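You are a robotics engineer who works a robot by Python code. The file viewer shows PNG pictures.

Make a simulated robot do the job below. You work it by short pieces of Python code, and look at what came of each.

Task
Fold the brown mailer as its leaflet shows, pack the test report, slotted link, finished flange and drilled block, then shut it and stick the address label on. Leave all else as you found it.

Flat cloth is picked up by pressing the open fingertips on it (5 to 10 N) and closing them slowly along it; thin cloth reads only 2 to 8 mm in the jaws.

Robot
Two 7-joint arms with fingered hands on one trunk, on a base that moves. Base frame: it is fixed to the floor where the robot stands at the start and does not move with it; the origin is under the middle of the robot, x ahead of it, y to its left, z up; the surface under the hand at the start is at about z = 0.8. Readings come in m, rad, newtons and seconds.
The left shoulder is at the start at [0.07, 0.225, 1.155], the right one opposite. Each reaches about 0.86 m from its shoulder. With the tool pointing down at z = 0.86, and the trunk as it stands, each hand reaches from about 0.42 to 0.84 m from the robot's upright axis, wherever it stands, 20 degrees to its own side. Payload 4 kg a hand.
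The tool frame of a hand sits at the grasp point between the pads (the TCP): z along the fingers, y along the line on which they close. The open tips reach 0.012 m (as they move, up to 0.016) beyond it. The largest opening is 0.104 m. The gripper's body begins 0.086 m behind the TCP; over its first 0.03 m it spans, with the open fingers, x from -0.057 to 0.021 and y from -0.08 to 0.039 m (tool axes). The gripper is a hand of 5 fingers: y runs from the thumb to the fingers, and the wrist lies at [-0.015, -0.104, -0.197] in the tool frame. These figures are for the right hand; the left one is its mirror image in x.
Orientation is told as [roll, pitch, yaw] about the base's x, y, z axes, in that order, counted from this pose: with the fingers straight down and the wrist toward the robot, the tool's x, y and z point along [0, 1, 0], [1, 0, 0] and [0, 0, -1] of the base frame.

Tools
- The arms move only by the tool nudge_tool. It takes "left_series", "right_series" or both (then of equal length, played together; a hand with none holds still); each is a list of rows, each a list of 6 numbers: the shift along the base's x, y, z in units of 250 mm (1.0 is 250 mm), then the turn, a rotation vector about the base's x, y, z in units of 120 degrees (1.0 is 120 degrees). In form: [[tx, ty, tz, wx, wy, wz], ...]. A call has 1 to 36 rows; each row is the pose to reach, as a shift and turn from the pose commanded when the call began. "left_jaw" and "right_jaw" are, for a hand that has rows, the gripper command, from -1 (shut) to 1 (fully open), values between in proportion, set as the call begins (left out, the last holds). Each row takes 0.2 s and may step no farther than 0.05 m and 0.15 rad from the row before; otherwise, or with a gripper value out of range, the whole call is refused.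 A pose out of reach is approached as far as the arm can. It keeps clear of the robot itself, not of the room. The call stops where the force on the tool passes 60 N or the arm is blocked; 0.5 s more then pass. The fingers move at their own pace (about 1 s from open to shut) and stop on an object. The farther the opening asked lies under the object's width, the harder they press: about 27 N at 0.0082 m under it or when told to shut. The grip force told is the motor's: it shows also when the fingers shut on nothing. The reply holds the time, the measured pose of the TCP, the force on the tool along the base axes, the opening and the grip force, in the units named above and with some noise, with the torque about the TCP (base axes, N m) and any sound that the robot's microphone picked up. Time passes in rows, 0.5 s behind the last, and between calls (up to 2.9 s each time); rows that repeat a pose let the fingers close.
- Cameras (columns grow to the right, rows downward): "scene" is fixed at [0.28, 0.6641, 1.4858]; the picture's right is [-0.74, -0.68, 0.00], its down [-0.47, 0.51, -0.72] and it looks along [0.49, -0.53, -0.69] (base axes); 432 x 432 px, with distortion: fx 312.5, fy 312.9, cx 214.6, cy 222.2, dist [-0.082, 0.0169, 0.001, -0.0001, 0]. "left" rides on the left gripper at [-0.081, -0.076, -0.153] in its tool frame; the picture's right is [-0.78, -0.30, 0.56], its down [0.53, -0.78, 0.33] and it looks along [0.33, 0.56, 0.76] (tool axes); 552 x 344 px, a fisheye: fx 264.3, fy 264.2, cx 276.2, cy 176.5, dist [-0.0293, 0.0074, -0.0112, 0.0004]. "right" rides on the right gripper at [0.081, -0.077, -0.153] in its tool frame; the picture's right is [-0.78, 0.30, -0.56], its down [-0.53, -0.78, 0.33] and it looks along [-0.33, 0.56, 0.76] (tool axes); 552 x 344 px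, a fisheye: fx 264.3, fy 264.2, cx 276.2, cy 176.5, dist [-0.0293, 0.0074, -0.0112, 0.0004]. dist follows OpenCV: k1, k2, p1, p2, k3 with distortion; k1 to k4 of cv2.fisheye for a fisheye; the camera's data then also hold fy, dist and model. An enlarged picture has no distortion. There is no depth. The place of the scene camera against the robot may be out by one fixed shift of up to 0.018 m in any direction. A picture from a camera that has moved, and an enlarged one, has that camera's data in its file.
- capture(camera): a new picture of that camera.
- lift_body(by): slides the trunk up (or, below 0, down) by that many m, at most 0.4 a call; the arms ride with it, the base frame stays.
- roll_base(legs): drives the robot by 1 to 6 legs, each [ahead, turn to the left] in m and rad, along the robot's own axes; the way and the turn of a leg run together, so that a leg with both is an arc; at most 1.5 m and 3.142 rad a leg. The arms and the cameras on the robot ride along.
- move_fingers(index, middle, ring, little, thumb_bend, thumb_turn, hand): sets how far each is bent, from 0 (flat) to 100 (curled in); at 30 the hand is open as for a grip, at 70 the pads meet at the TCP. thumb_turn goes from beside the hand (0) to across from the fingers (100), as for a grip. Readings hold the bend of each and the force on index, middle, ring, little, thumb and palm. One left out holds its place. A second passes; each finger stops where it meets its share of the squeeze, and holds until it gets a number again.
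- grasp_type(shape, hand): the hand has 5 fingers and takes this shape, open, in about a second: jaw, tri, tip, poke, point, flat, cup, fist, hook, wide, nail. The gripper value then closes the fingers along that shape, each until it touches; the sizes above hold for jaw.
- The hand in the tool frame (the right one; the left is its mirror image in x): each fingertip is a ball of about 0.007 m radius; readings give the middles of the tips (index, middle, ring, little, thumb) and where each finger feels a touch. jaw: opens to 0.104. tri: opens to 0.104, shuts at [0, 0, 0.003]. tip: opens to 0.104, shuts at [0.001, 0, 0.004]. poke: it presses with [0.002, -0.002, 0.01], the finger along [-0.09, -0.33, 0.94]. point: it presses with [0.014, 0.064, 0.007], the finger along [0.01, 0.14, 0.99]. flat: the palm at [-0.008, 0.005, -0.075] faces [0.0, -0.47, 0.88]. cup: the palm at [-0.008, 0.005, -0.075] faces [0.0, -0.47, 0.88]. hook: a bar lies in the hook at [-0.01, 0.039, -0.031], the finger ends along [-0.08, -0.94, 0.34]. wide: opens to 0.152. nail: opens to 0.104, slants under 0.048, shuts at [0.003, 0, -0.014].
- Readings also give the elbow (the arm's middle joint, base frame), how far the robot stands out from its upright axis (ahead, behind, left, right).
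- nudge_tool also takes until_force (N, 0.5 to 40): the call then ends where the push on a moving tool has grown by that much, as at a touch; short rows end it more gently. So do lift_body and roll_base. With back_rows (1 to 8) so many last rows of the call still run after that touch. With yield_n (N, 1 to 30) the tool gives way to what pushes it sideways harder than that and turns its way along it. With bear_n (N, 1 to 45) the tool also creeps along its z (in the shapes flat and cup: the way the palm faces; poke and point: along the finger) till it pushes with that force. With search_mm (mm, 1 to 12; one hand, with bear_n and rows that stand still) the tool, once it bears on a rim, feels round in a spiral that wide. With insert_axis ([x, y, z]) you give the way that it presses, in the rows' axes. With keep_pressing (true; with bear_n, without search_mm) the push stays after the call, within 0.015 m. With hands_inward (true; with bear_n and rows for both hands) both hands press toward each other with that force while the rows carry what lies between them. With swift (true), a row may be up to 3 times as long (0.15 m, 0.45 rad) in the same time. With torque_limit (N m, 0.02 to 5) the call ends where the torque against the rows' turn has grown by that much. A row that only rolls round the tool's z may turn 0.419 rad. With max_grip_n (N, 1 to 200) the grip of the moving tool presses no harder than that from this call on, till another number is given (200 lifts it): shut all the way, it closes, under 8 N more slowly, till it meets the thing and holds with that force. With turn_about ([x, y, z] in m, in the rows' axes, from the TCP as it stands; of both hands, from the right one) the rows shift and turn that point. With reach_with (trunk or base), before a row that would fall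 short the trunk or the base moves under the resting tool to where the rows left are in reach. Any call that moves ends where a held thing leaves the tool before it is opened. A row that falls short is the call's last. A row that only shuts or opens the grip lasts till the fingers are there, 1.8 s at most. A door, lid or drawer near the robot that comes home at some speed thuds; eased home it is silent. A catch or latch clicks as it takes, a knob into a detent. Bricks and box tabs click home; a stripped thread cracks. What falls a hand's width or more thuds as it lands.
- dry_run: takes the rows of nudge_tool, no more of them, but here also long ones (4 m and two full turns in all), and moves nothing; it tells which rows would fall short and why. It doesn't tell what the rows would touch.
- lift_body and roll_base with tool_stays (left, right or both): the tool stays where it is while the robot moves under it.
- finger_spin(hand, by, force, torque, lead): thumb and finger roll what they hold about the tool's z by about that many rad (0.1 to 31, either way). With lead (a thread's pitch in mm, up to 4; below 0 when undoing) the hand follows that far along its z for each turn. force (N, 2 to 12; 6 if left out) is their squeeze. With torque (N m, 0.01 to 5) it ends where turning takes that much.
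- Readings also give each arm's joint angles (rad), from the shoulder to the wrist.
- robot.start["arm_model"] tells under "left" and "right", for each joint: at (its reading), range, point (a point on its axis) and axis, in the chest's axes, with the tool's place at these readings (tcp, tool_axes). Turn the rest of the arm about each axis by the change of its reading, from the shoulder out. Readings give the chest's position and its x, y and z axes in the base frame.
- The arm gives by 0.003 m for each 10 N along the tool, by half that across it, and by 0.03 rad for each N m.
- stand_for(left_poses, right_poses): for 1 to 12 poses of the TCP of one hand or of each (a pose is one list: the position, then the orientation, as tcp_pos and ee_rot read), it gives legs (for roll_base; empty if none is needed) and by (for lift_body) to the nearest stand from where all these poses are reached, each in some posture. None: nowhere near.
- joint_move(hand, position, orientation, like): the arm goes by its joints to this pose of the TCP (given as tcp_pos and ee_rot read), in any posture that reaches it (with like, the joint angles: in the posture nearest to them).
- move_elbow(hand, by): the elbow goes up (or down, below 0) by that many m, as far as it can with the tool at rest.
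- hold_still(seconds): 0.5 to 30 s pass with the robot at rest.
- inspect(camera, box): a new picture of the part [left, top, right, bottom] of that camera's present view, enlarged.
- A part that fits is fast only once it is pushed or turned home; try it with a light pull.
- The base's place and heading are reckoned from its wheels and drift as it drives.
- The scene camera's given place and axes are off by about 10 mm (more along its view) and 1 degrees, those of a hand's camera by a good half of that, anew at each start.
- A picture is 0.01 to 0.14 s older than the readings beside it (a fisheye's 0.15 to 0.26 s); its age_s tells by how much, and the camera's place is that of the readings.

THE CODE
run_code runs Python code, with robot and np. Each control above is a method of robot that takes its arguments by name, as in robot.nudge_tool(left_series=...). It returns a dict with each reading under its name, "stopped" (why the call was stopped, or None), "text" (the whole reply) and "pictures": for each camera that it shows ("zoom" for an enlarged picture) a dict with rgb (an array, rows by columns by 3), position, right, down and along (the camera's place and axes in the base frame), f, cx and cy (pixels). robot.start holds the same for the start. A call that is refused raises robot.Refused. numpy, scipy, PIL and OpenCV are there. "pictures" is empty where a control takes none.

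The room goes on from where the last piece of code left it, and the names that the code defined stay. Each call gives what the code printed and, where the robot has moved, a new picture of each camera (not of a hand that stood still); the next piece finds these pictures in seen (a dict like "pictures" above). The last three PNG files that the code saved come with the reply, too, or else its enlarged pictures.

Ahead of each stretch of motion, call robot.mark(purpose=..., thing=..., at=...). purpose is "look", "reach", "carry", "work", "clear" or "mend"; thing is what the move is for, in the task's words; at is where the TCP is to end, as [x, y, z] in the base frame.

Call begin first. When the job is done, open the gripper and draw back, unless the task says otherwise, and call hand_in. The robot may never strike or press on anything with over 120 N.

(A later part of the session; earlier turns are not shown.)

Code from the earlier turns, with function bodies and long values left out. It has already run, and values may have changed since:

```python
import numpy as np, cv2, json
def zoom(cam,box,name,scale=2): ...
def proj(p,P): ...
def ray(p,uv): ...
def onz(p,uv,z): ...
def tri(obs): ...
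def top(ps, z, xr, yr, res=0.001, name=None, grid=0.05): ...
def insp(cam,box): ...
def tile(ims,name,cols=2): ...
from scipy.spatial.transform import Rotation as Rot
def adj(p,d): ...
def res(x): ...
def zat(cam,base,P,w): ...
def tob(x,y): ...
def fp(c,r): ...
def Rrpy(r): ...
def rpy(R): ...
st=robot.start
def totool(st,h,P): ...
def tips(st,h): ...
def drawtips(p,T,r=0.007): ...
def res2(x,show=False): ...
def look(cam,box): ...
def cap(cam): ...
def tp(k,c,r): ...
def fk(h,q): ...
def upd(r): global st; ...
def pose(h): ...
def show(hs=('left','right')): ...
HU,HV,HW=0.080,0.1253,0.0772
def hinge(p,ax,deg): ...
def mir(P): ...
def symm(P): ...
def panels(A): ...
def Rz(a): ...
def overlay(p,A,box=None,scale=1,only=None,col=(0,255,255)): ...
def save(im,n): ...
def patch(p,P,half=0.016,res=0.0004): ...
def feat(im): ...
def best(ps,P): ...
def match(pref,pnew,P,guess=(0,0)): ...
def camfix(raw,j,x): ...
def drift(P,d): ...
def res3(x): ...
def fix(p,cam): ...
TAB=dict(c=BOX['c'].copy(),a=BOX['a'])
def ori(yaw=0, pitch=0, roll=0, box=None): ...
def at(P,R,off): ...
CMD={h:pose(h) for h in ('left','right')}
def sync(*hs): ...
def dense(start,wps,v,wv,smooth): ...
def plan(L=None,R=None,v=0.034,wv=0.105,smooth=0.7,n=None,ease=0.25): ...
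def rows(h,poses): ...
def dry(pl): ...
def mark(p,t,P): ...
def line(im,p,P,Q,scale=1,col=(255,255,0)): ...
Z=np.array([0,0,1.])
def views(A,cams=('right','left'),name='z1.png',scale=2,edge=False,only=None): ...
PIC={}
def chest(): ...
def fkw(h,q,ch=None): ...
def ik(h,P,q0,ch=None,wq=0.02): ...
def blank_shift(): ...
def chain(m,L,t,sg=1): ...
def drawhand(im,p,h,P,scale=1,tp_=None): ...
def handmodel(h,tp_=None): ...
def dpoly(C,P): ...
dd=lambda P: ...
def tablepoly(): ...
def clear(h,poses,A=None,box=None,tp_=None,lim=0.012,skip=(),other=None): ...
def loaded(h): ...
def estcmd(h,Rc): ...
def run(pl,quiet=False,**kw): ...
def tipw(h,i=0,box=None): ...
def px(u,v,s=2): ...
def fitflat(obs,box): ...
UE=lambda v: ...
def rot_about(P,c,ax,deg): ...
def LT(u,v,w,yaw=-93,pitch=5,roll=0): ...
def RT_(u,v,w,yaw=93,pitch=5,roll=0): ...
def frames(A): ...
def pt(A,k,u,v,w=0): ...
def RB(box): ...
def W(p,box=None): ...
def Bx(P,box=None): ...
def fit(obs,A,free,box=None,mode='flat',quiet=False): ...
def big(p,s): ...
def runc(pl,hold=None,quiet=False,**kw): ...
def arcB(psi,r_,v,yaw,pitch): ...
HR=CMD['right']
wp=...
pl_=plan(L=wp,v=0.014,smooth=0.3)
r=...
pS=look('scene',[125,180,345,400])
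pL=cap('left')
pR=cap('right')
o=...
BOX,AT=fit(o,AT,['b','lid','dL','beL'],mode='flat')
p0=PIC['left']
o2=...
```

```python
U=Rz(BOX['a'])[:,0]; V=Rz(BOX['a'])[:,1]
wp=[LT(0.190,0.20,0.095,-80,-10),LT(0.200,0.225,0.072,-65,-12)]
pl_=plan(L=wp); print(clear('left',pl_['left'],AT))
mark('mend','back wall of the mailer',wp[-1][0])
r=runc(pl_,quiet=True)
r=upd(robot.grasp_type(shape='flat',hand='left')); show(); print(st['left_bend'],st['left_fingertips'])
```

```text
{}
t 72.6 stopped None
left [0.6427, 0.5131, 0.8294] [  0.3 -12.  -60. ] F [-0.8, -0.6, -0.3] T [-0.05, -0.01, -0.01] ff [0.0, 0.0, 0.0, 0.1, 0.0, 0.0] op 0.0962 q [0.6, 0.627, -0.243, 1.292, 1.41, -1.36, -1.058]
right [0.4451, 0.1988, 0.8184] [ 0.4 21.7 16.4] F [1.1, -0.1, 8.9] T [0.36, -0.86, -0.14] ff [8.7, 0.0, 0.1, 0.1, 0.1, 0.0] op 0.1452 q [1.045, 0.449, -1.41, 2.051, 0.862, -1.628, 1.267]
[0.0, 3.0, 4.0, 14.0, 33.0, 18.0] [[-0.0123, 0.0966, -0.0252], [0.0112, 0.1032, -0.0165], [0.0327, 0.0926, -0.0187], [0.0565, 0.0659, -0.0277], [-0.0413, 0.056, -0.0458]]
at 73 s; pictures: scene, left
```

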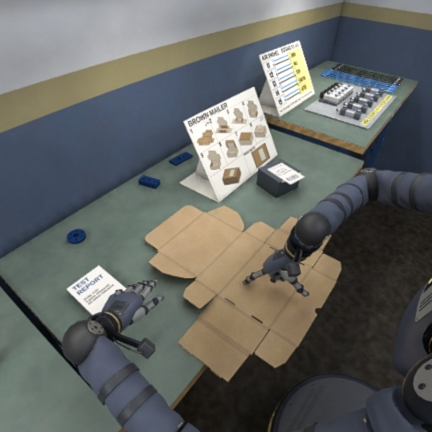

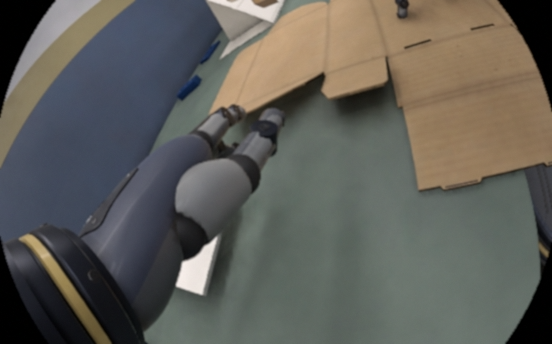

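```python
r=upd(robot.hold_still(seconds=0.5)); print(st['left_bend'],st['left_fingertips'])
FLATL=np.array(st['left_fingertips'])
a=look('scene',[70,270,170,370]); b=cap('left')
tile([drawhand(big(a,2),a,'left',pose('left'),2),big(a,2)],'z1.png',2); save(overlay(b,AT,scale=2),'z2.png')
```

```text
[0.0, 0.0, 0.0, 1.0, 70.0, 0.0] [[-0.0123, 0.0966, -0.0252], [0.0115, 0.1056, -0.0202], [0.0325, 0.0985, -0.0242], [0.0552, 0.0747, -0.0372], [-0.0397, 0.0569, -0.0471]]
at 73 s; pictures: scene, z1.png, z2.png
```

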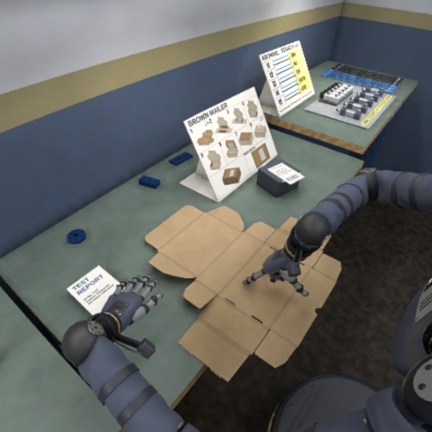

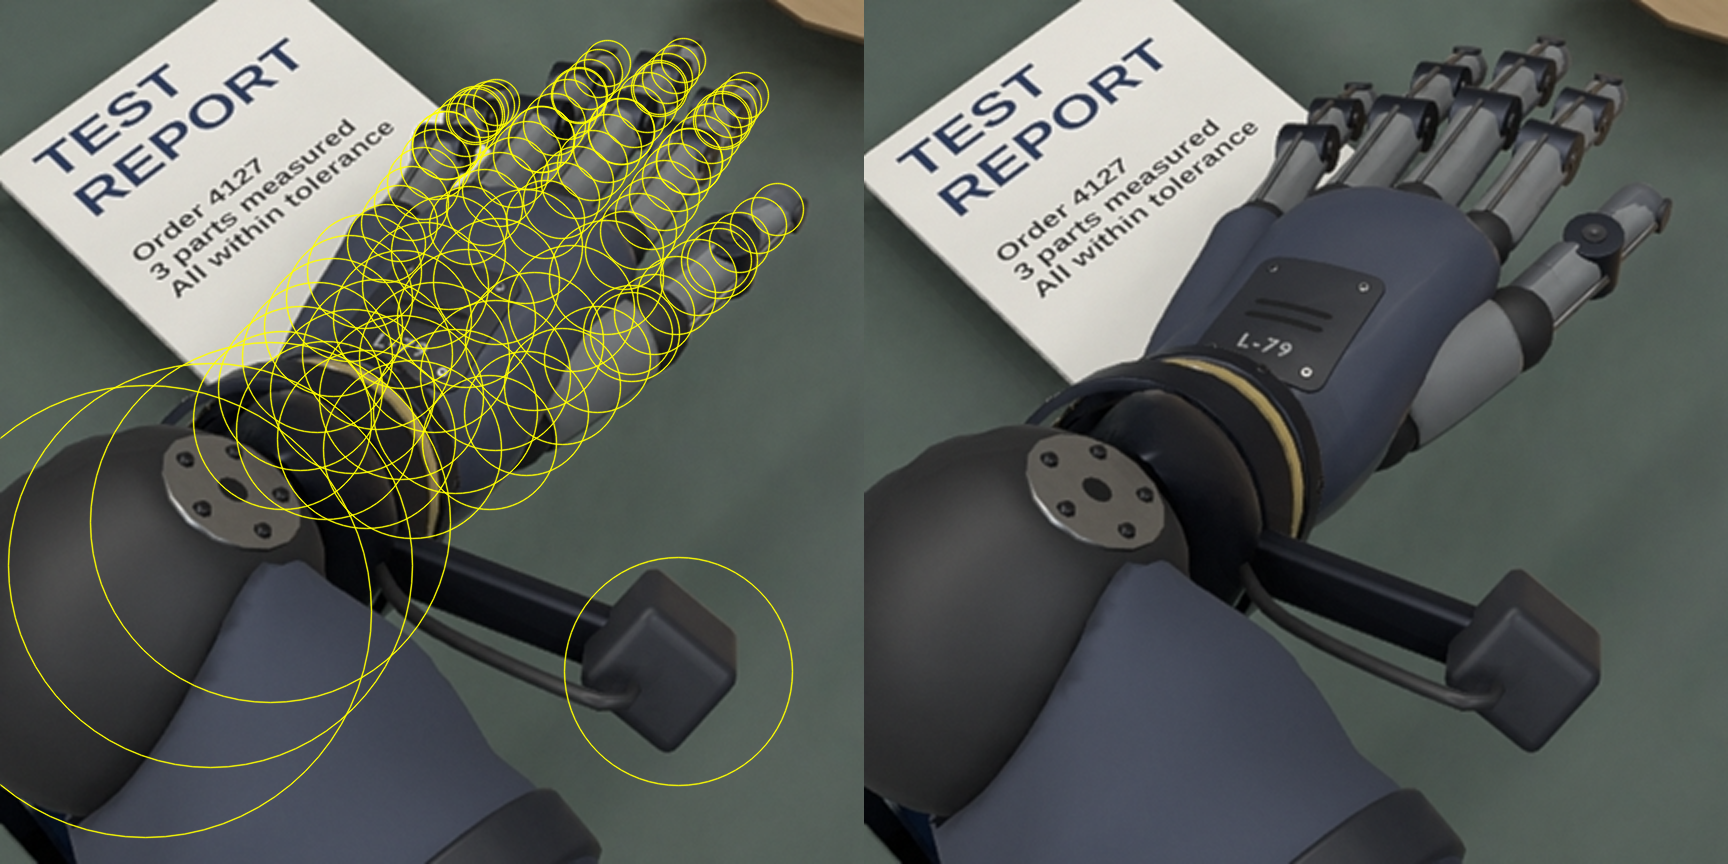

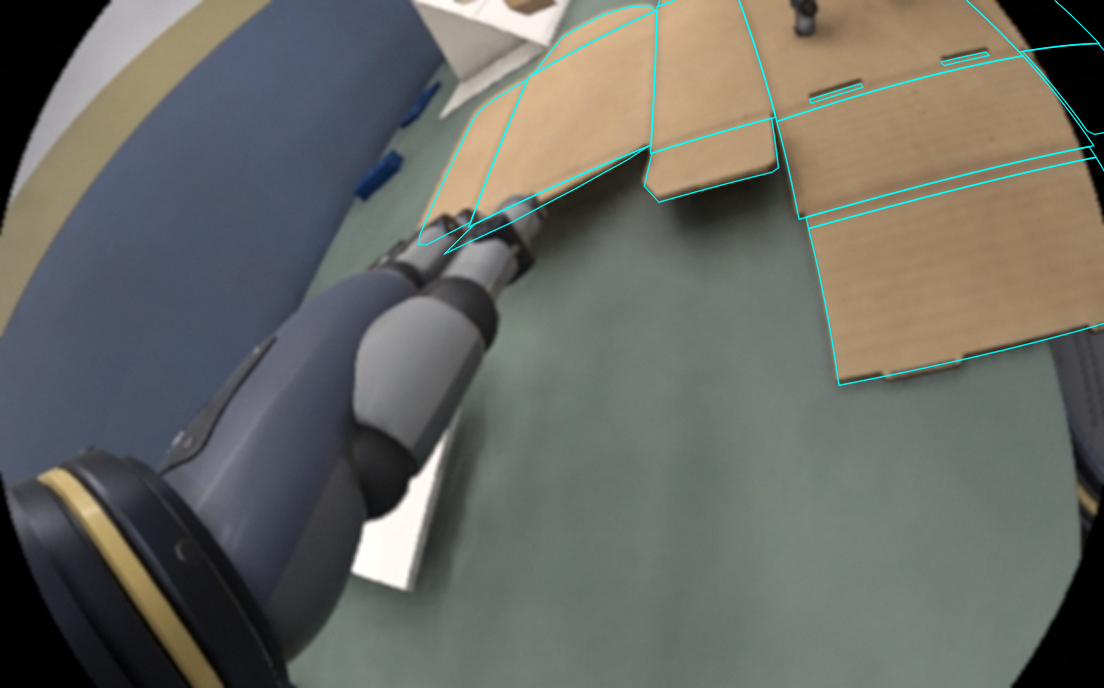

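```python
IL=FLATL[0].copy()
def backpose(phi,r_,v,n_,yaw,pitch,rho=None):
    rho=phi if rho is None else rho
    P=W([HU+r_*np.cos(np.radians(phi))-n_*np.sin(np.radians(phi)),v,r_*np.sin(np.radians(phi))+n_*np.cos(np.radians(phi))])
    return at(P,Rot.from_rotvec(-V*np.radians(rho)).as_matrix()@ori(yaw,pitch),IL)
ins=[LT(0.214,0.200,0.028,-66,-16),LT(0.218,0.172,0.011,-70,-16),LT(0.222,0.135,0.0095,-75,-16),LT(0.226,0.095,0.013,-79,-17)]
arc=[backpose(14,.147,.078,-0.012,-82,-21,8),backpose(28,.147,.075,-0.012,-85,-25,24),backpose(45,.147,.075,-0.012,-88,-26),backpose(60,.147,.075,-0.012,-90,-26),backpose(75,.147,.075,-0.012,-90,-26),backpose(90,.147,.075,-0.012,-90,-26,87),backpose(106,.147,.075,-0.012,-90,-26,98)]
for P in ins: print(clear('left',[P],AT,lim=0.008))
for P,ph in zip(arc,(14,28,45,60,75,90,106)): print(ph,clear('left',[P],dict(AT,b=ph,lid=0),lim=0.008,other=[pose('right')]))
pl_=plan(L=ins+arc,v=0.018,wv=0.11,smooth=0.4); print(len(pl_['left']))
r=dry(pl_)
q=st['left_joint angles']
for P in ins+arc: q,e,ea=ik('left',P,q); print(q.round(2),round(e,4))
```

```text
{}
{'table': (np.float64(3.3), 'middle3', 0)}
{'table': (np.float64(1.8), 'middle3', 0), 'dL': (np.float64(-2.1), 'index2', 0)}
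{'table': (np.float64(5.4), 'middle3', 0), 'lid': (np.float64(-3.7), 'middle3', 0), 'dL': (np.float64(-8.5), 'thumb3', 0)}
14 {'lid': (np.float64(-8.5), 'index2', 0), 'dL': (np.float64(-9.2), 'index1', 0)}
28 {'lid': (np.float64(-7.5), 'middle1', 0), 'dL': (np.float64(-8.2), 'middle1', 0)}
45 {'lid': (np.float64(-8.4), 'middle1', 0), 'dL': (np.float64(-9.2), 'middle1', 0)}
60 {'lid': (np.float64(-9.1), 'middle1', 0), 'dL': (np.float64(-9.5), 'middle1', 0)}
75 {'lid': (np.float64(-9.1), 'middle1', 0), 'dL': (np.float64(-9.5), 'middle1', 0)}
90 {'lid': (np.float64(-8.4), 'middle1', 0), 'dL': (np.float64(-8.4), 'middle1', 0)}
106 {'lid': (np.float64(-6.4), 'middle1', 0), 'dL': (np.float64(-6.4), 'middle1', 0)}
28
DRY every row is in reach
left fingertips at the last pose, as now bent (base frame): [[0.544, 0.268, 0.947], [0.542, 0.257, 0.969], [0.538, 0.265, 0.991], [0.531, 0.291, 1.013], [0.541, 0.313, 0.918]]
[ 0.62  0.52 -0.25  1.09  1.43 -1.28 -1.24] 0.0
[ 0.69  0.45 -0.3   0.96  1.42 -1.29 -1.34] 0.0
[ 0.78  0.37 -0.34  0.82  1.41 -1.32 -1.42] 0.0
[ 0.87  0.28 -0.37  0.68  1.4  -1.33 -1.49] 0.0
[ 0.86  0.24 -0.33  0.66  1.45 -1.29 -1.67] 0.0
[ 0.78  0.27 -0.27  0.85  1.51 -1.26 -1.87] 0.0
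[ 0.65  0.3  -0.21  1.15  1.52 -1.19 -2.06] 0.0
[ 0.54  0.33 -0.16  1.4   1.52 -1.14 -2.17] 0.0
[ 0.4   0.33 -0.1   1.63  1.54 -1.07 -2.34] 0.0
[ 0.26  0.31 -0.03  1.8   1.58 -1.03 -2.52] 0.0
[ 0.11  0.28  0.03  1.94  1.64 -1.01 -2.75] 0.0
at 73 s; pictures: scene
```

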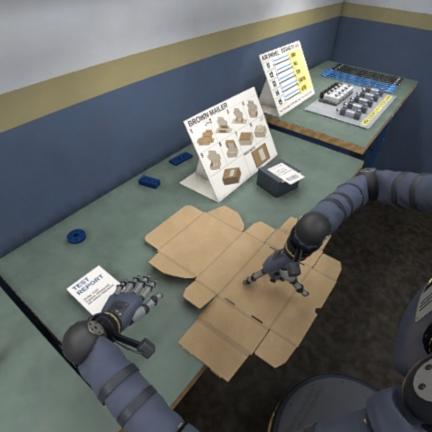

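```python
pl_=plan(L=ins+arc[:3],v=0.018,wv=0.11,smooth=0.4)
mark('work','back wall of the mailer',arc[2][0])
r=runc(pl_,hold={'right':HR}); print(tipw('left'),st['left_fingertips'],r.get('left_touch'),tipw('right'))
views(dict(AT,b=48,lid=0),cams=('right',),name='y1.png')
```

```text
right off by [0.0027 0.0017 0.0031] 0.032
t 77.2 stopped None
left [0.7302, 0.3611, 0.8568] [  48.9  -19.  -102.7] F [1.3, 0.2, -0.8] T [0.06, -0.02, 0.03] ff [0.0, 1.7, 0.1, 0.0, 0.1, 0.0] op 0.0001 q [0.646, 0.314, -0.234, 1.169, 1.541, -1.168, -2.058]
right [0.4462, 0.1984, 0.8182] [ 0.6 21.3 16.5] F [0.6, -0.7, 8.6] T [0.35, -0.91, -0.08] ff [9.5, 0.0, 0.1, 0.0, 0.0, 0.0] op 0.1433 q [1.047, 0.45, -1.41, 2.054, 0.855, -1.627, 1.269]
[0.1913 0.0732 0.0934] [[-0.0124, 0.0969, -0.025], [0.0099, 0.1044, -0.0188], [0.0325, 0.0985, -0.0242], [0.0552, 0.0747, -0.0372], [-0.0397, 0.0569, -0.0471]] [None, [0.009, 0.0727, -0.0627], None, None, None] [0.0418 0.0443 0.0053]
at 77 s; pictures: scene, left, y1.png
```

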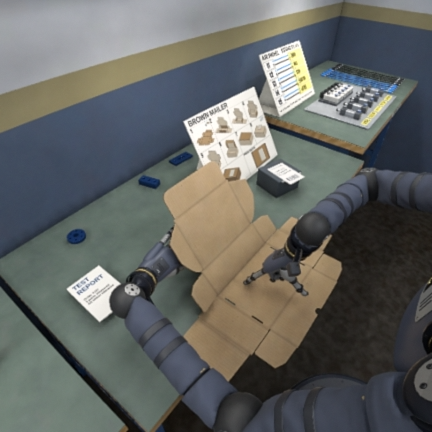

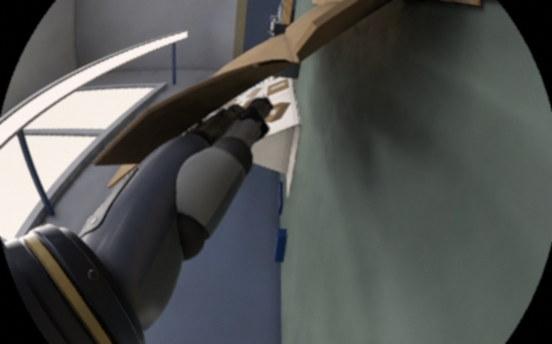

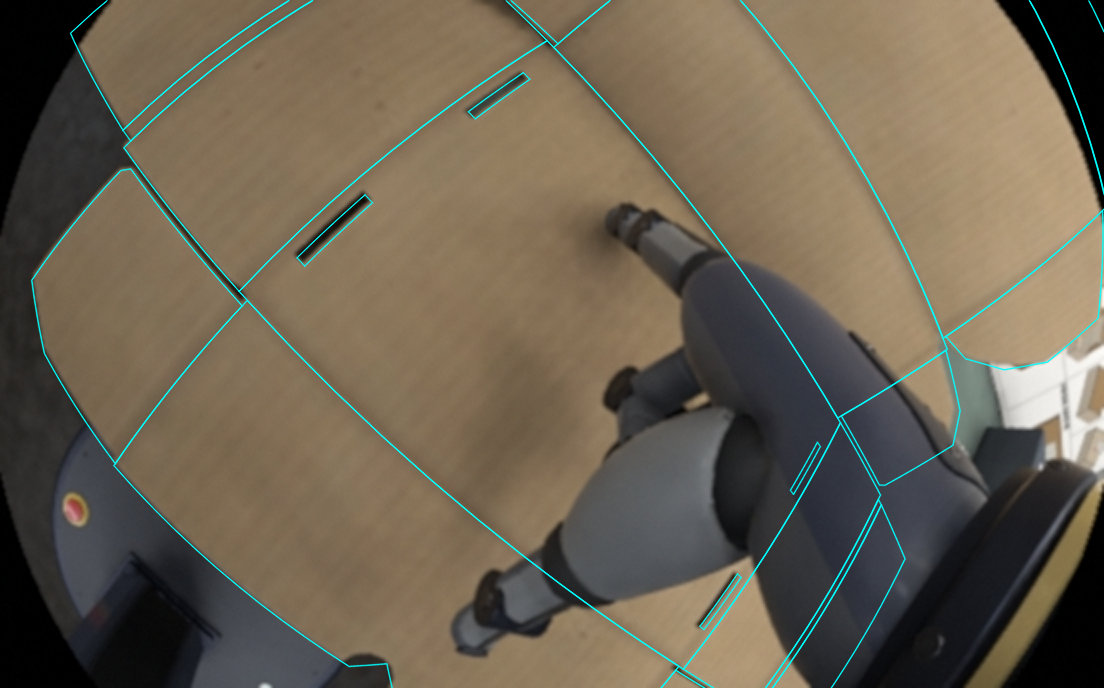

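```python
HR=(HR[0]-Z*0.0015,HR[1])
wp=arc[3:6]+[backpose(102,.147,.075,-0.012,-90,-26,96)]
mark('work','back wall of the mailer',wp[-1][0])
r=runc(plan(L=wp,v=0.02,wv=0.11,smooth=0.4),hold={'right':HR}); print(tipw('left'),r.get('left_touch'),tipw('right'))
pS=look('scene',[150,150,350,350]); pL=cap('left'); pR=cap('right')
save(overlay(pS,dict(AT,b=105,lid=0),scale=2),'z1.png'); tile([overlay(pL,dict(AT,b=105,lid=0),scale=2),overlay(pR,dict(AT,b=105,lid=0),scale=2)],'z2.png',1)
```

```text
right off by [0.0023 0.0021 0.002 ] 0.025
t 79.5 stopped None
left [0.6112, 0.35, 0.9662] [  95.6    2.5 -110.1] F [2.9, -0.2, 0.7] T [-0.06, 0.01, 0.1] ff [2.4, 0.1, 0.0, 0.0, 0.0, 0.0] op 0.0001 q [0.136, 0.316, -0.016, 1.909, 1.653, -0.965, -2.714]
right [0.4458, 0.1988, 0.8156] [ 0.5 21.8 16.8] F [0.5, 1.4, 9.9] T [0.37, -0.87, 0.1] ff [8.7, 0.1, 0.0, 0.1, 0.0, 0.1] op 0.1494 q [1.044, 0.447, -1.414, 2.046, 0.859, -1.621, 1.26]
[0.0618 0.0732 0.1471] [[-0.0139, 0.0715, -0.0588], None, None, None, None] [0.0484 0.0469 0.0063]
at 80 s; pictures: scene, right, left, z1.png, z2.png
```

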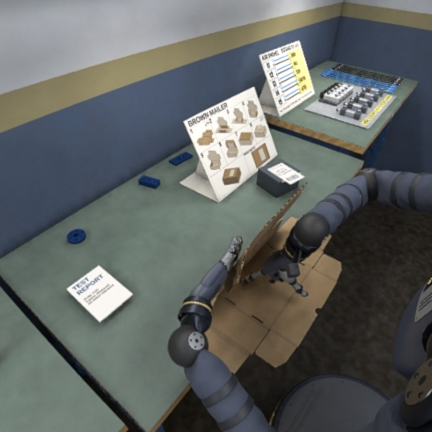

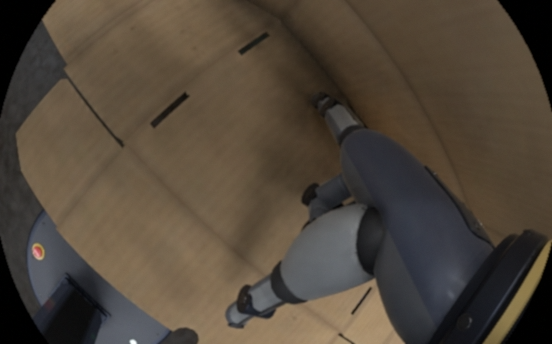

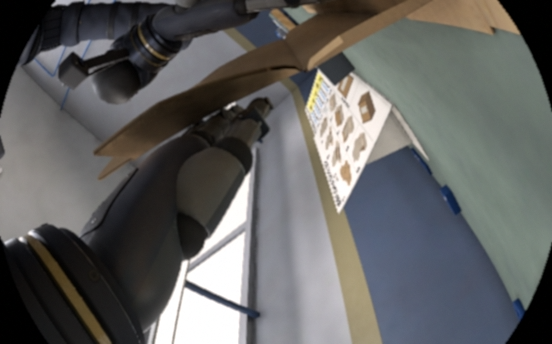

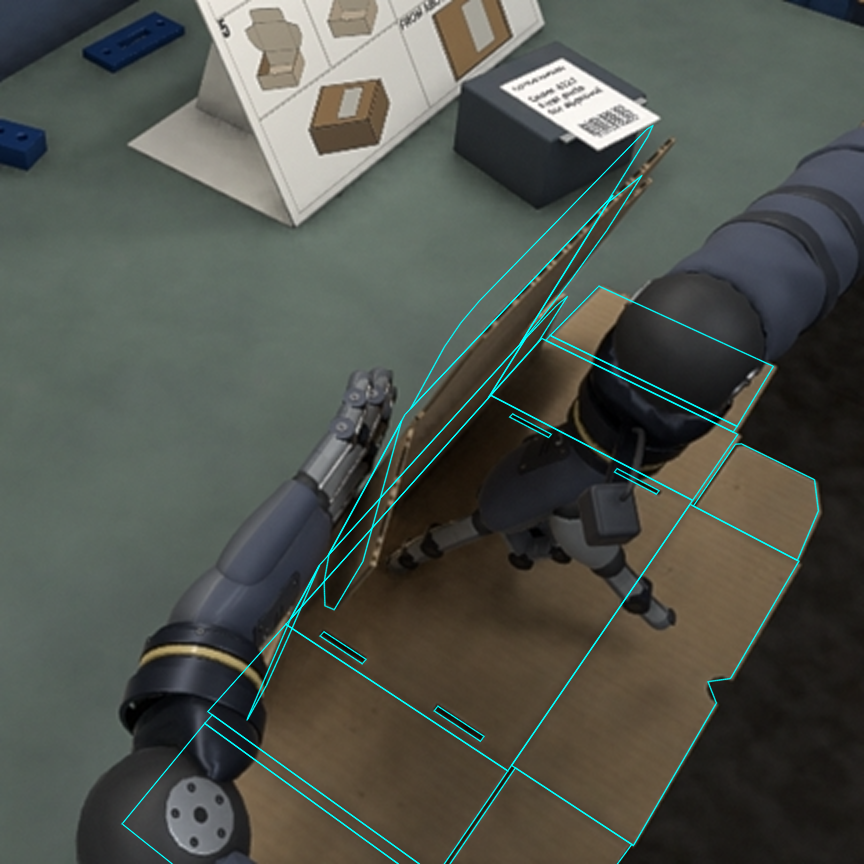

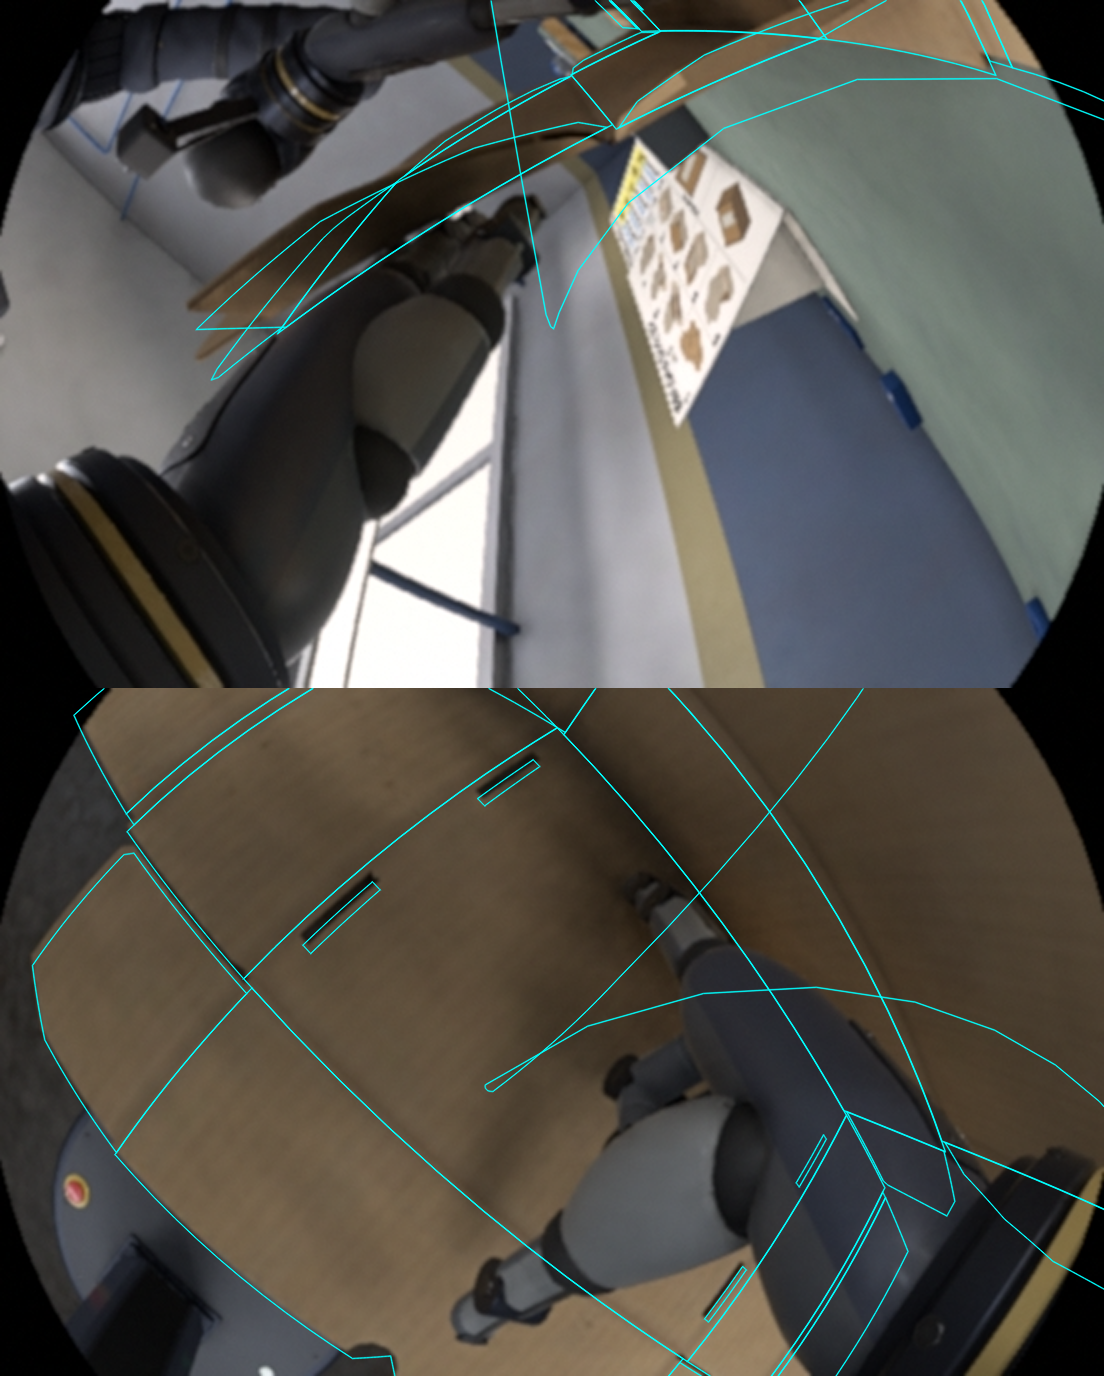

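```python
o=[(pS,px(650,182),'dR',.2806,-.1813),(pL,px(190,304),'dL',.2806,.1813),(pL,px(275,233),'dL',.2254,.1813),(pL,px(612,138),'b',.157,.1125),(pL,px(570,72),'b',.157,-.1125),(pR,px(968,452),'b',.157,-.1125)]
_,A2=fit(o[:5],dict(AT,b=100,lid=5),['b','lid','dL'],mode='none')
res_=[]
mark('clear','back wall of the mailer',backpose(60,.147,.075,-0.012,-90,-26)[0])
for ph in (80,):
    r=runc(plan(L=[backpose(91,.147,.075,-0.012,-90,-26,88),backpose(ph,.147,.075,-0.012,-90,-26)],v=0.014),hold={'right':HR}); print(r.get('left_touch'))
pS=look('scene',[120,130,340,350]); pL=cap('left')
save(overlay(pS,dict(AT,b=82,lid=0),scale=2),'z1.png')
```

```text
res mm [ 0.6  2.2 11.3  5.   2.1]
{'b': 105.3, 'lid': 2.6, 'dL': 25.8, 'beL': 16.6} shift [0. 0. 0.] turn 0.0 [0. 0.]
right off by [0.0002 0.0025 0.0028] 0.033
t 81.2 stopped None
left [0.6688, 0.3547, 0.9457] [  81.6   -4.2 -110.6] F [0.4, 0.0, 0.5] T [0.01, 0.03, 0.02] ff [0.6, 0.0, 0.0, 0.0, 0.0, 0.0] op 0.0001 q [0.346, 0.351, -0.105, 1.696, 1.585, -1.012, -2.429]
right [0.4437, 0.1992, 0.8164] [ 0.7 21.4 17. ] F [-0.5, 0.9, 10.2] T [0.41, -0.94, 0.16] ff [9.6, 0.0, 0.0, 0.0, 0.0, 0.1] op 0.1462 q [1.044, 0.449, -1.414, 2.051, 0.853, -1.618, 1.26]
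[[-0.0122, 0.0714, -0.0617], None, None, None, None]
at 81 s; pictures: scene, right, left, z1.png
```

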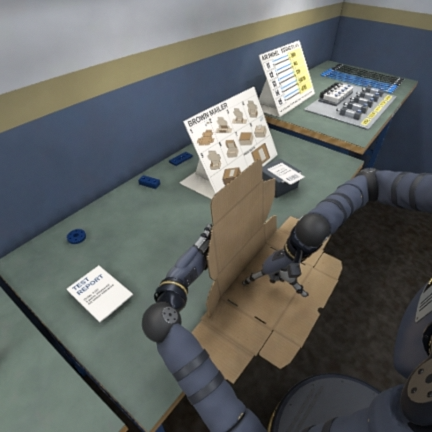

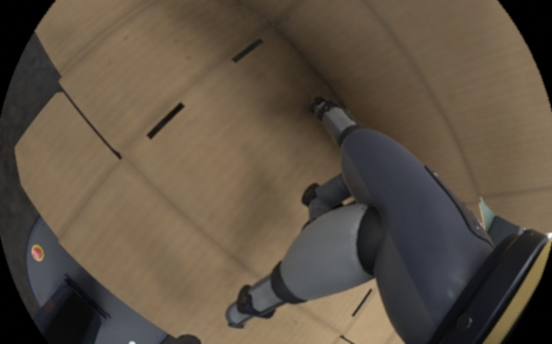

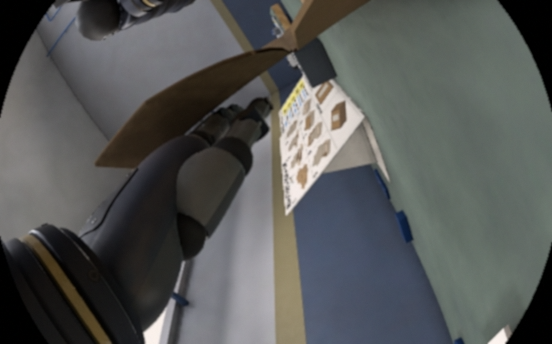

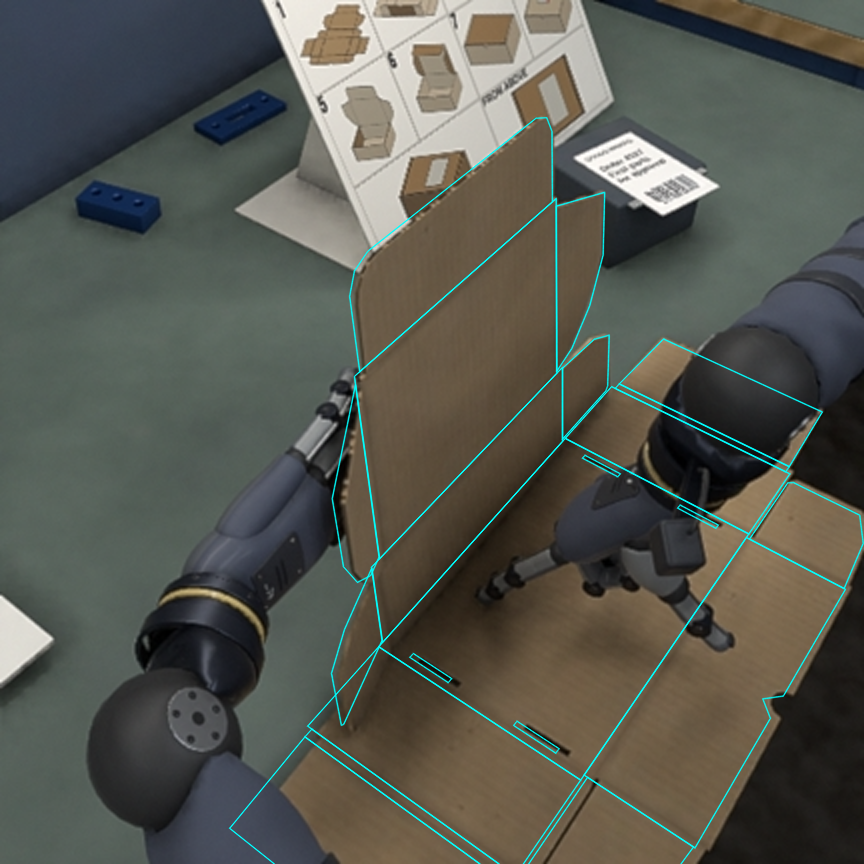

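```python
pR=cap('right'); save(big(pR,2),'z2.png')
o=[(pS,px(438,672),'base',.042,.117),(pS,px(546,740),'base',-.042,.117),(pS,px(595,778),'base',-.08,.121),(pS,px(547,117),'tuck',.3835,-.09),(pS,px(605,193),'dR',.2806,-.1813),(pS,px(609,336),'beR',.1395,-.195),
(pR,px(332,240),'base',-.042,.117),(pR,px(496,101),'base',.042,.117),(pR,px(241,315),'base',-.08,.121),(pR,px(724,604),'base',-.042,-.117)]
BOX,AT=fit(o,dict(AT,b=82,lid=0),['b'],mode='flat')
print(Bx(BOX['c'],TAB),np.degrees(BOX['a']-TAB['a']),UE(0.125),UE(-0.125),tipw('right'),tipw('left'))
```

```text
res mm [0.8 0.7 0.7 2.6 1.4 1.  1.1 0.5 1.4 1.3]
{'b': 83.1, 'lid': 0.0, 'dL': 25.2, 'beL': 16.6} shift [-0.0034 -0.0004  0.    ] turn 1.3 [0. 0.]
[-0.16788037 -0.05155124  0.        ] 1.685275554028732 -0.0019242908855979632 -0.009276632424884551 [0.0474 0.046  0.0047] [0.121  0.0718 0.1445]
at 81 s; pictures: z2.png
```

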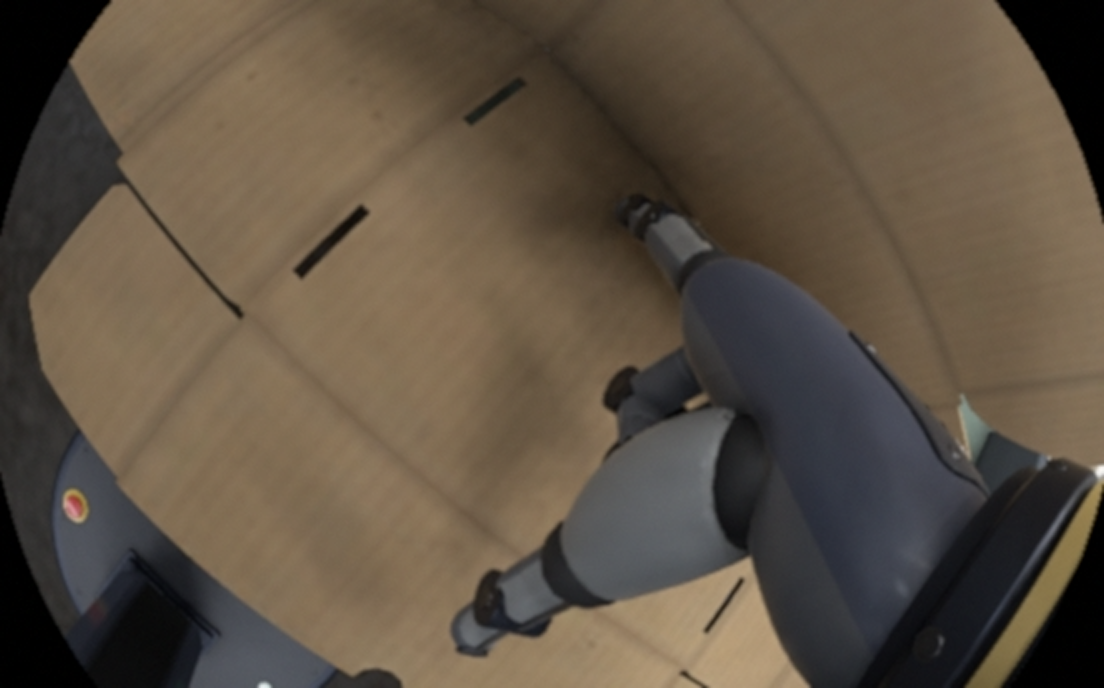

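```python
U=Rz(BOX['a'])[:,0]; V=Rz(BOX['a'])[:,1]
sh=lambda P,d:(P[0]+d,P[1])
L1=backpose(70,.147,.075,-0.012,-90,-26,74)
a_=plan(L=[L1],R=[HR],n=3)
c=dict(CMD); CMD['left']=L1; CMD['right']=HR
b_=plan(L=[sh(L1,U*0.043)],R=[RT_(0.046,0.04,0.014,5,22),RT_(0.066,0.008,0.012,5,21),RT_(0.120,0.005,0.012,5,20),RT_(0.112,0.006,0.015,5,20),RT_(0.044,0.035,0.012,5,19)],v=0.014,smooth=0.3)
CMD.update(c)
n=len(b_['left']); b_['left']=[sh(L1,U*0.043*min(1,(i+1)/6)) for i in range(n)]
pl_={h:a_[h]+b_[h] for h in a_}
r=dry(pl_)
mark('work','brown mailer',pl_['right'][-1][0])
r=runc(pl_)
BOX=dict(c=BOX['c']+U*0.042,a=BOX['a'])
views(dict(AT,b=76),cams=('right','scene'),name='y1.png',edge=True)
```

```text
DRY every row is in reach
left fingertips at the last pose, as now bent (base frame): [[0.671, 0.283, 0.937], [0.68, 0.273, 0.958], [0.684, 0.283, 0.979], [0.685, 0.309, 1.001], [0.656, 0.327, 0.91]]
right fingertips at the last pose, as now bent (base frame): [[0.538, 0.23, 0.813], [0.456, 0.191, 0.877], [0.459, 0.176, 0.883], [0.462, 0.166, 0.887], [0.387, 0.186, 0.839]]
t 85.2 stopped None
left [0.7272, 0.3658, 0.9284] [  75.9   -6.8 -108.6] F [0.4, -0.2, 0.1] T [0.0, 0.0, 0.03] ff [0.1, 0.1, 0.3, 0.0, 0.0, 0.1] op 0.0958 q [0.52, 0.323, -0.145, 1.433, 1.576, -1.04, -2.416]
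right [0.4405, 0.1977, 0.8211] [ 0.1 19.7 11.9] F [-0.8, 0.0, 0.1] T [-0.02, -0.01, 0.01] ff [0.0, 0.1, 0.0, 0.0, 0.0, 0.0] op 0.1428 q [1.044, 0.447, -1.421, 2.093, 0.812, -1.667, 1.374]
at 85 s; pictures: scene, right, left, y1.png
```

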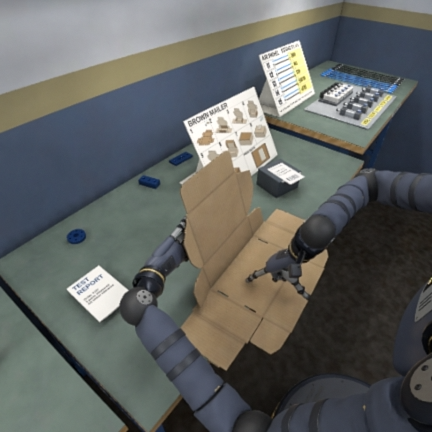

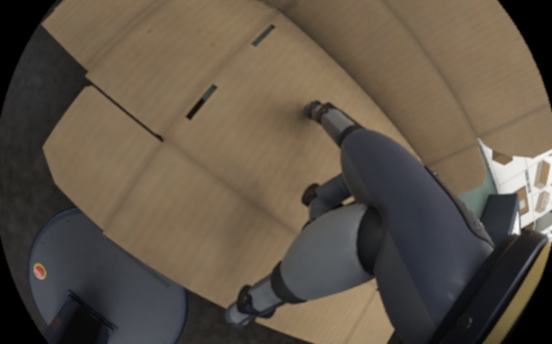

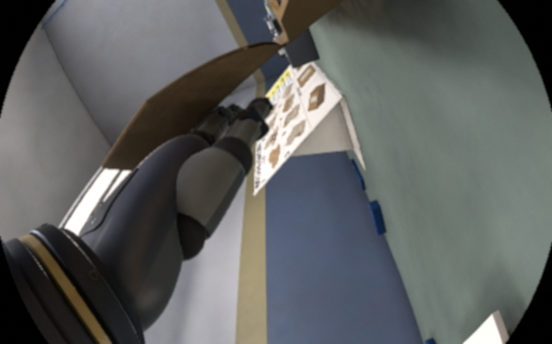

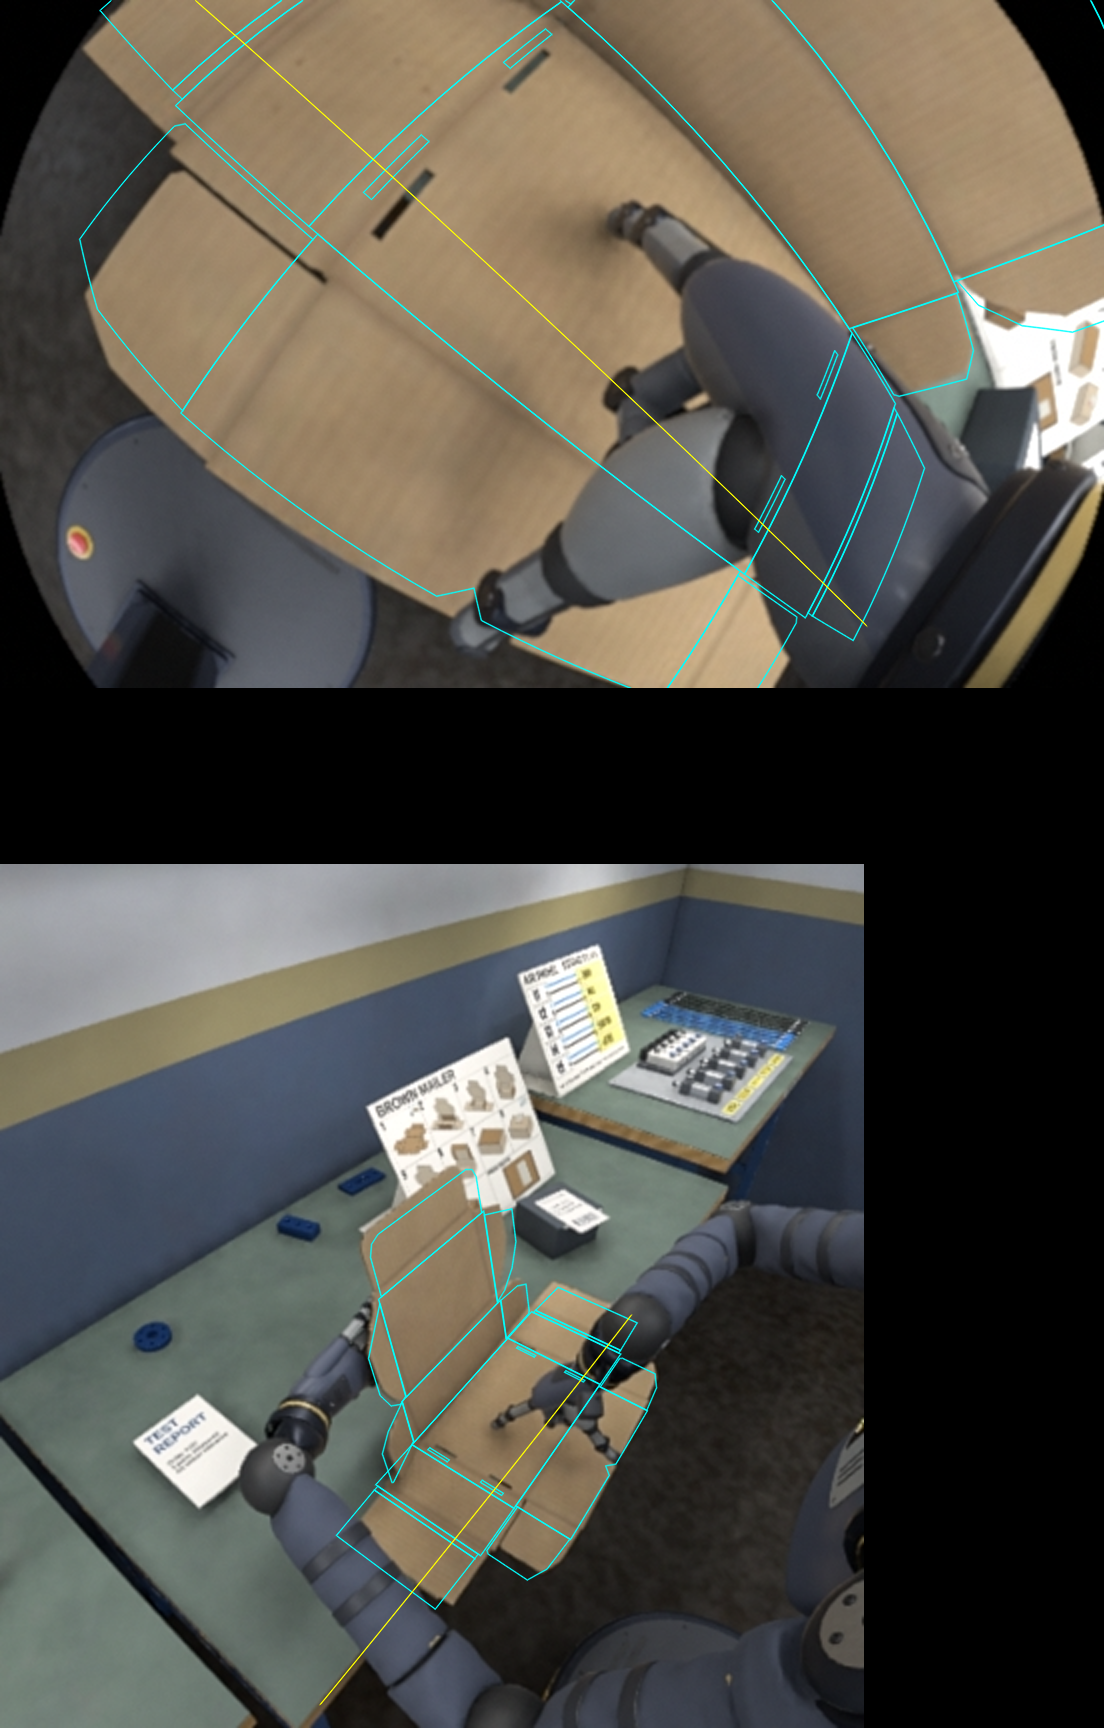

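```python
pR,pS=PIC['right'],PIC['scene']
o=[(pR,px(403,205),'base',-.042,.117),(pR,px(527,71),'base',.042,.117),(pR,px(326,281),'base',-.08,.121),(pR,px(205,467),'f',-.157,.121),(pR,px(84,48),'iL',-.0735,.2842),(pS,px(454,740),'iL',-.0735,.2842),(pS,px(553,418),'iR',.0735,-.2842),(pR,px(957,277),'b',.157,-.1125)]
BOX,AT=fit(o,dict(AT,b=74,lid=0),['b'],mode='flat')
U=Rz(BOX['a'])[:,0]; V=Rz(BOX['a'])[:,1]
print(Bx(BOX['c'],TAB),np.degrees(BOX['a']-TAB['a']),UE(0.125),UE(-0.125),tipw('right'),tipw('left'))
HR=RT_(0.000,0.045,-0.002,3,18)
print(clear('right',[HR],dict(AT,b=126),lim=0.02))
wp=[backpose(ph,.140,.075,-0.012,-90,-26,rho) for ph,rho in ((80,80),(92,89),(104,96),(114,101),(122,104))]
print(clear('left',wp[-1:],dict(AT,b=126),other=[HR]))
dry(plan(L=wp,R=[HR]))
```

```text
res mm [1.1 1.7 1.8 0.8 0.9 3.6 1.1 1.2]
{'b': 71.8, 'lid': 0.0, 'dL': 25.2, 'beL': 16.6} shift [-0.0029 -0.0102  0.    ] turn 2.9 [0. 0.]
[-0.12849704 -0.06056702  0.        ] 4.560202393274031 -0.031601956656236496 -0.05147859244491578 [0.0056 0.0458 0.0095] [0.1489 0.0768 0.1323]
{'table': (np.float64(-5.4), 'index3', 0), 'base': (np.float64(-5.2), 'index3', 0), 'f': (np.float64(14.2), 'thumb3', 0), 'tuck': (np.float64(-2.8), 'wrist', 0)}
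{'lid': (np.float64(3.6), 'index1', 0), 'dL': (np.float64(3.6), 'index1', 0)}
DRY every row is in reach
left fingertips at the last pose, as now bent (base frame): [[0.541, 0.26, 0.929], [0.539, 0.248, 0.951], [0.531, 0.256, 0.972], [0.52, 0.281, 0.993], [0.538, 0.305, 0.901]]
right fingertips at the last pose, as now bent (base frame): [[0.528, 0.229, 0.797], [0.448, 0.188, 0.862], [0.451, 0.174, 0.867], [0.455, 0.163, 0.871], [0.38, 0.182, 0.822]]
at 85 s; pictures: scene
```

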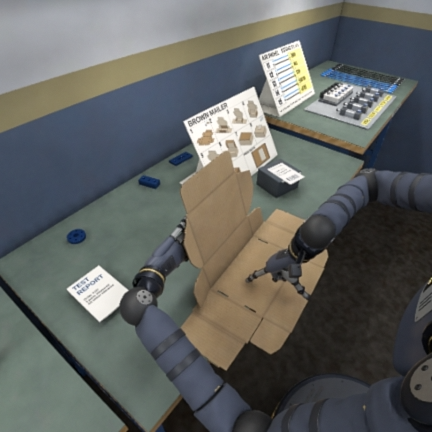

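```python
HR=RT_(-0.003,0.045,-0.003,3,20.5)
L0=CMD['left']
mark('work','back wall of the mailer',backpose(121,.128,.075,-0.012,-90,-26,104)[0])
r=runc(plan(R=[RT_(-0.003,0.045,0.008,3,20.5),HR],n=4),quiet=True); print(st['right_ft_force'],st['right_finger forces'],tipw('right'))
if st['right_finger forces'][0]>7:
    wp=[backpose(ph,r_,.075,-0.012,-90,-26,rho) for ph,r_,rho in ((80,.147,80),(92,.143,89),(104,.138,96),(114,.132,101),(122,.128,104))]
    print(clear('left',wp,{}))
    r=runc(plan(L=wp,v=0.018,smooth=0.4),hold={'right':HR}); print(tipw('left'),r.get('left_touch'),tipw('right'))
    views(dict(AT,b=122,lid=3),cams=('left','scene'),name='y1.png')
```

```text
right off by [0.0008 0.002  0.0041] 0.033
[1.3, 0.0, 11.6] [11.3, 0.0, 0.0, 0.1, 0.1, 0.1] [0.0003 0.0458 0.005 ]
{'table': (np.float64(8.7), 'cam', 4), 'iL': (np.float64(11.9), 'cam', 4)}
right off by [0.001  0.0017 0.0046] 0.048
t 88.6 stopped None
left [0.5935, 0.3452, 0.9471] [ 102.6    5.7 -106. ] F [1.6, 1.6, 2.4] T [-0.01, 0.04, 0.02] ff [0.0, 0.1, 0.1, 0.1, 2.6, 0.0] op 0.0 q [0.014, 0.257, -0.007, 1.936, 1.693, -0.895, -2.974]
right [0.4337, 0.196, 0.8134] [ 0.6 17.8 12.7] F [-1.3, -1.2, 14.3] T [0.45, -1.28, -0.08] ff [14.0, 0.1, 0.1, 0.1, 0.0, 0.0] op 0.1407 q [1.021, 0.463, -1.442, 2.126, 0.756, -1.649, 1.388]
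[0.0251 0.0758 0.1208] [None, None, None, None, [-0.0472, 0.0628, -0.0471]] [-0.0046  0.0472  0.0049]
at 89 s; pictures: scene, right, left, y1.png
```

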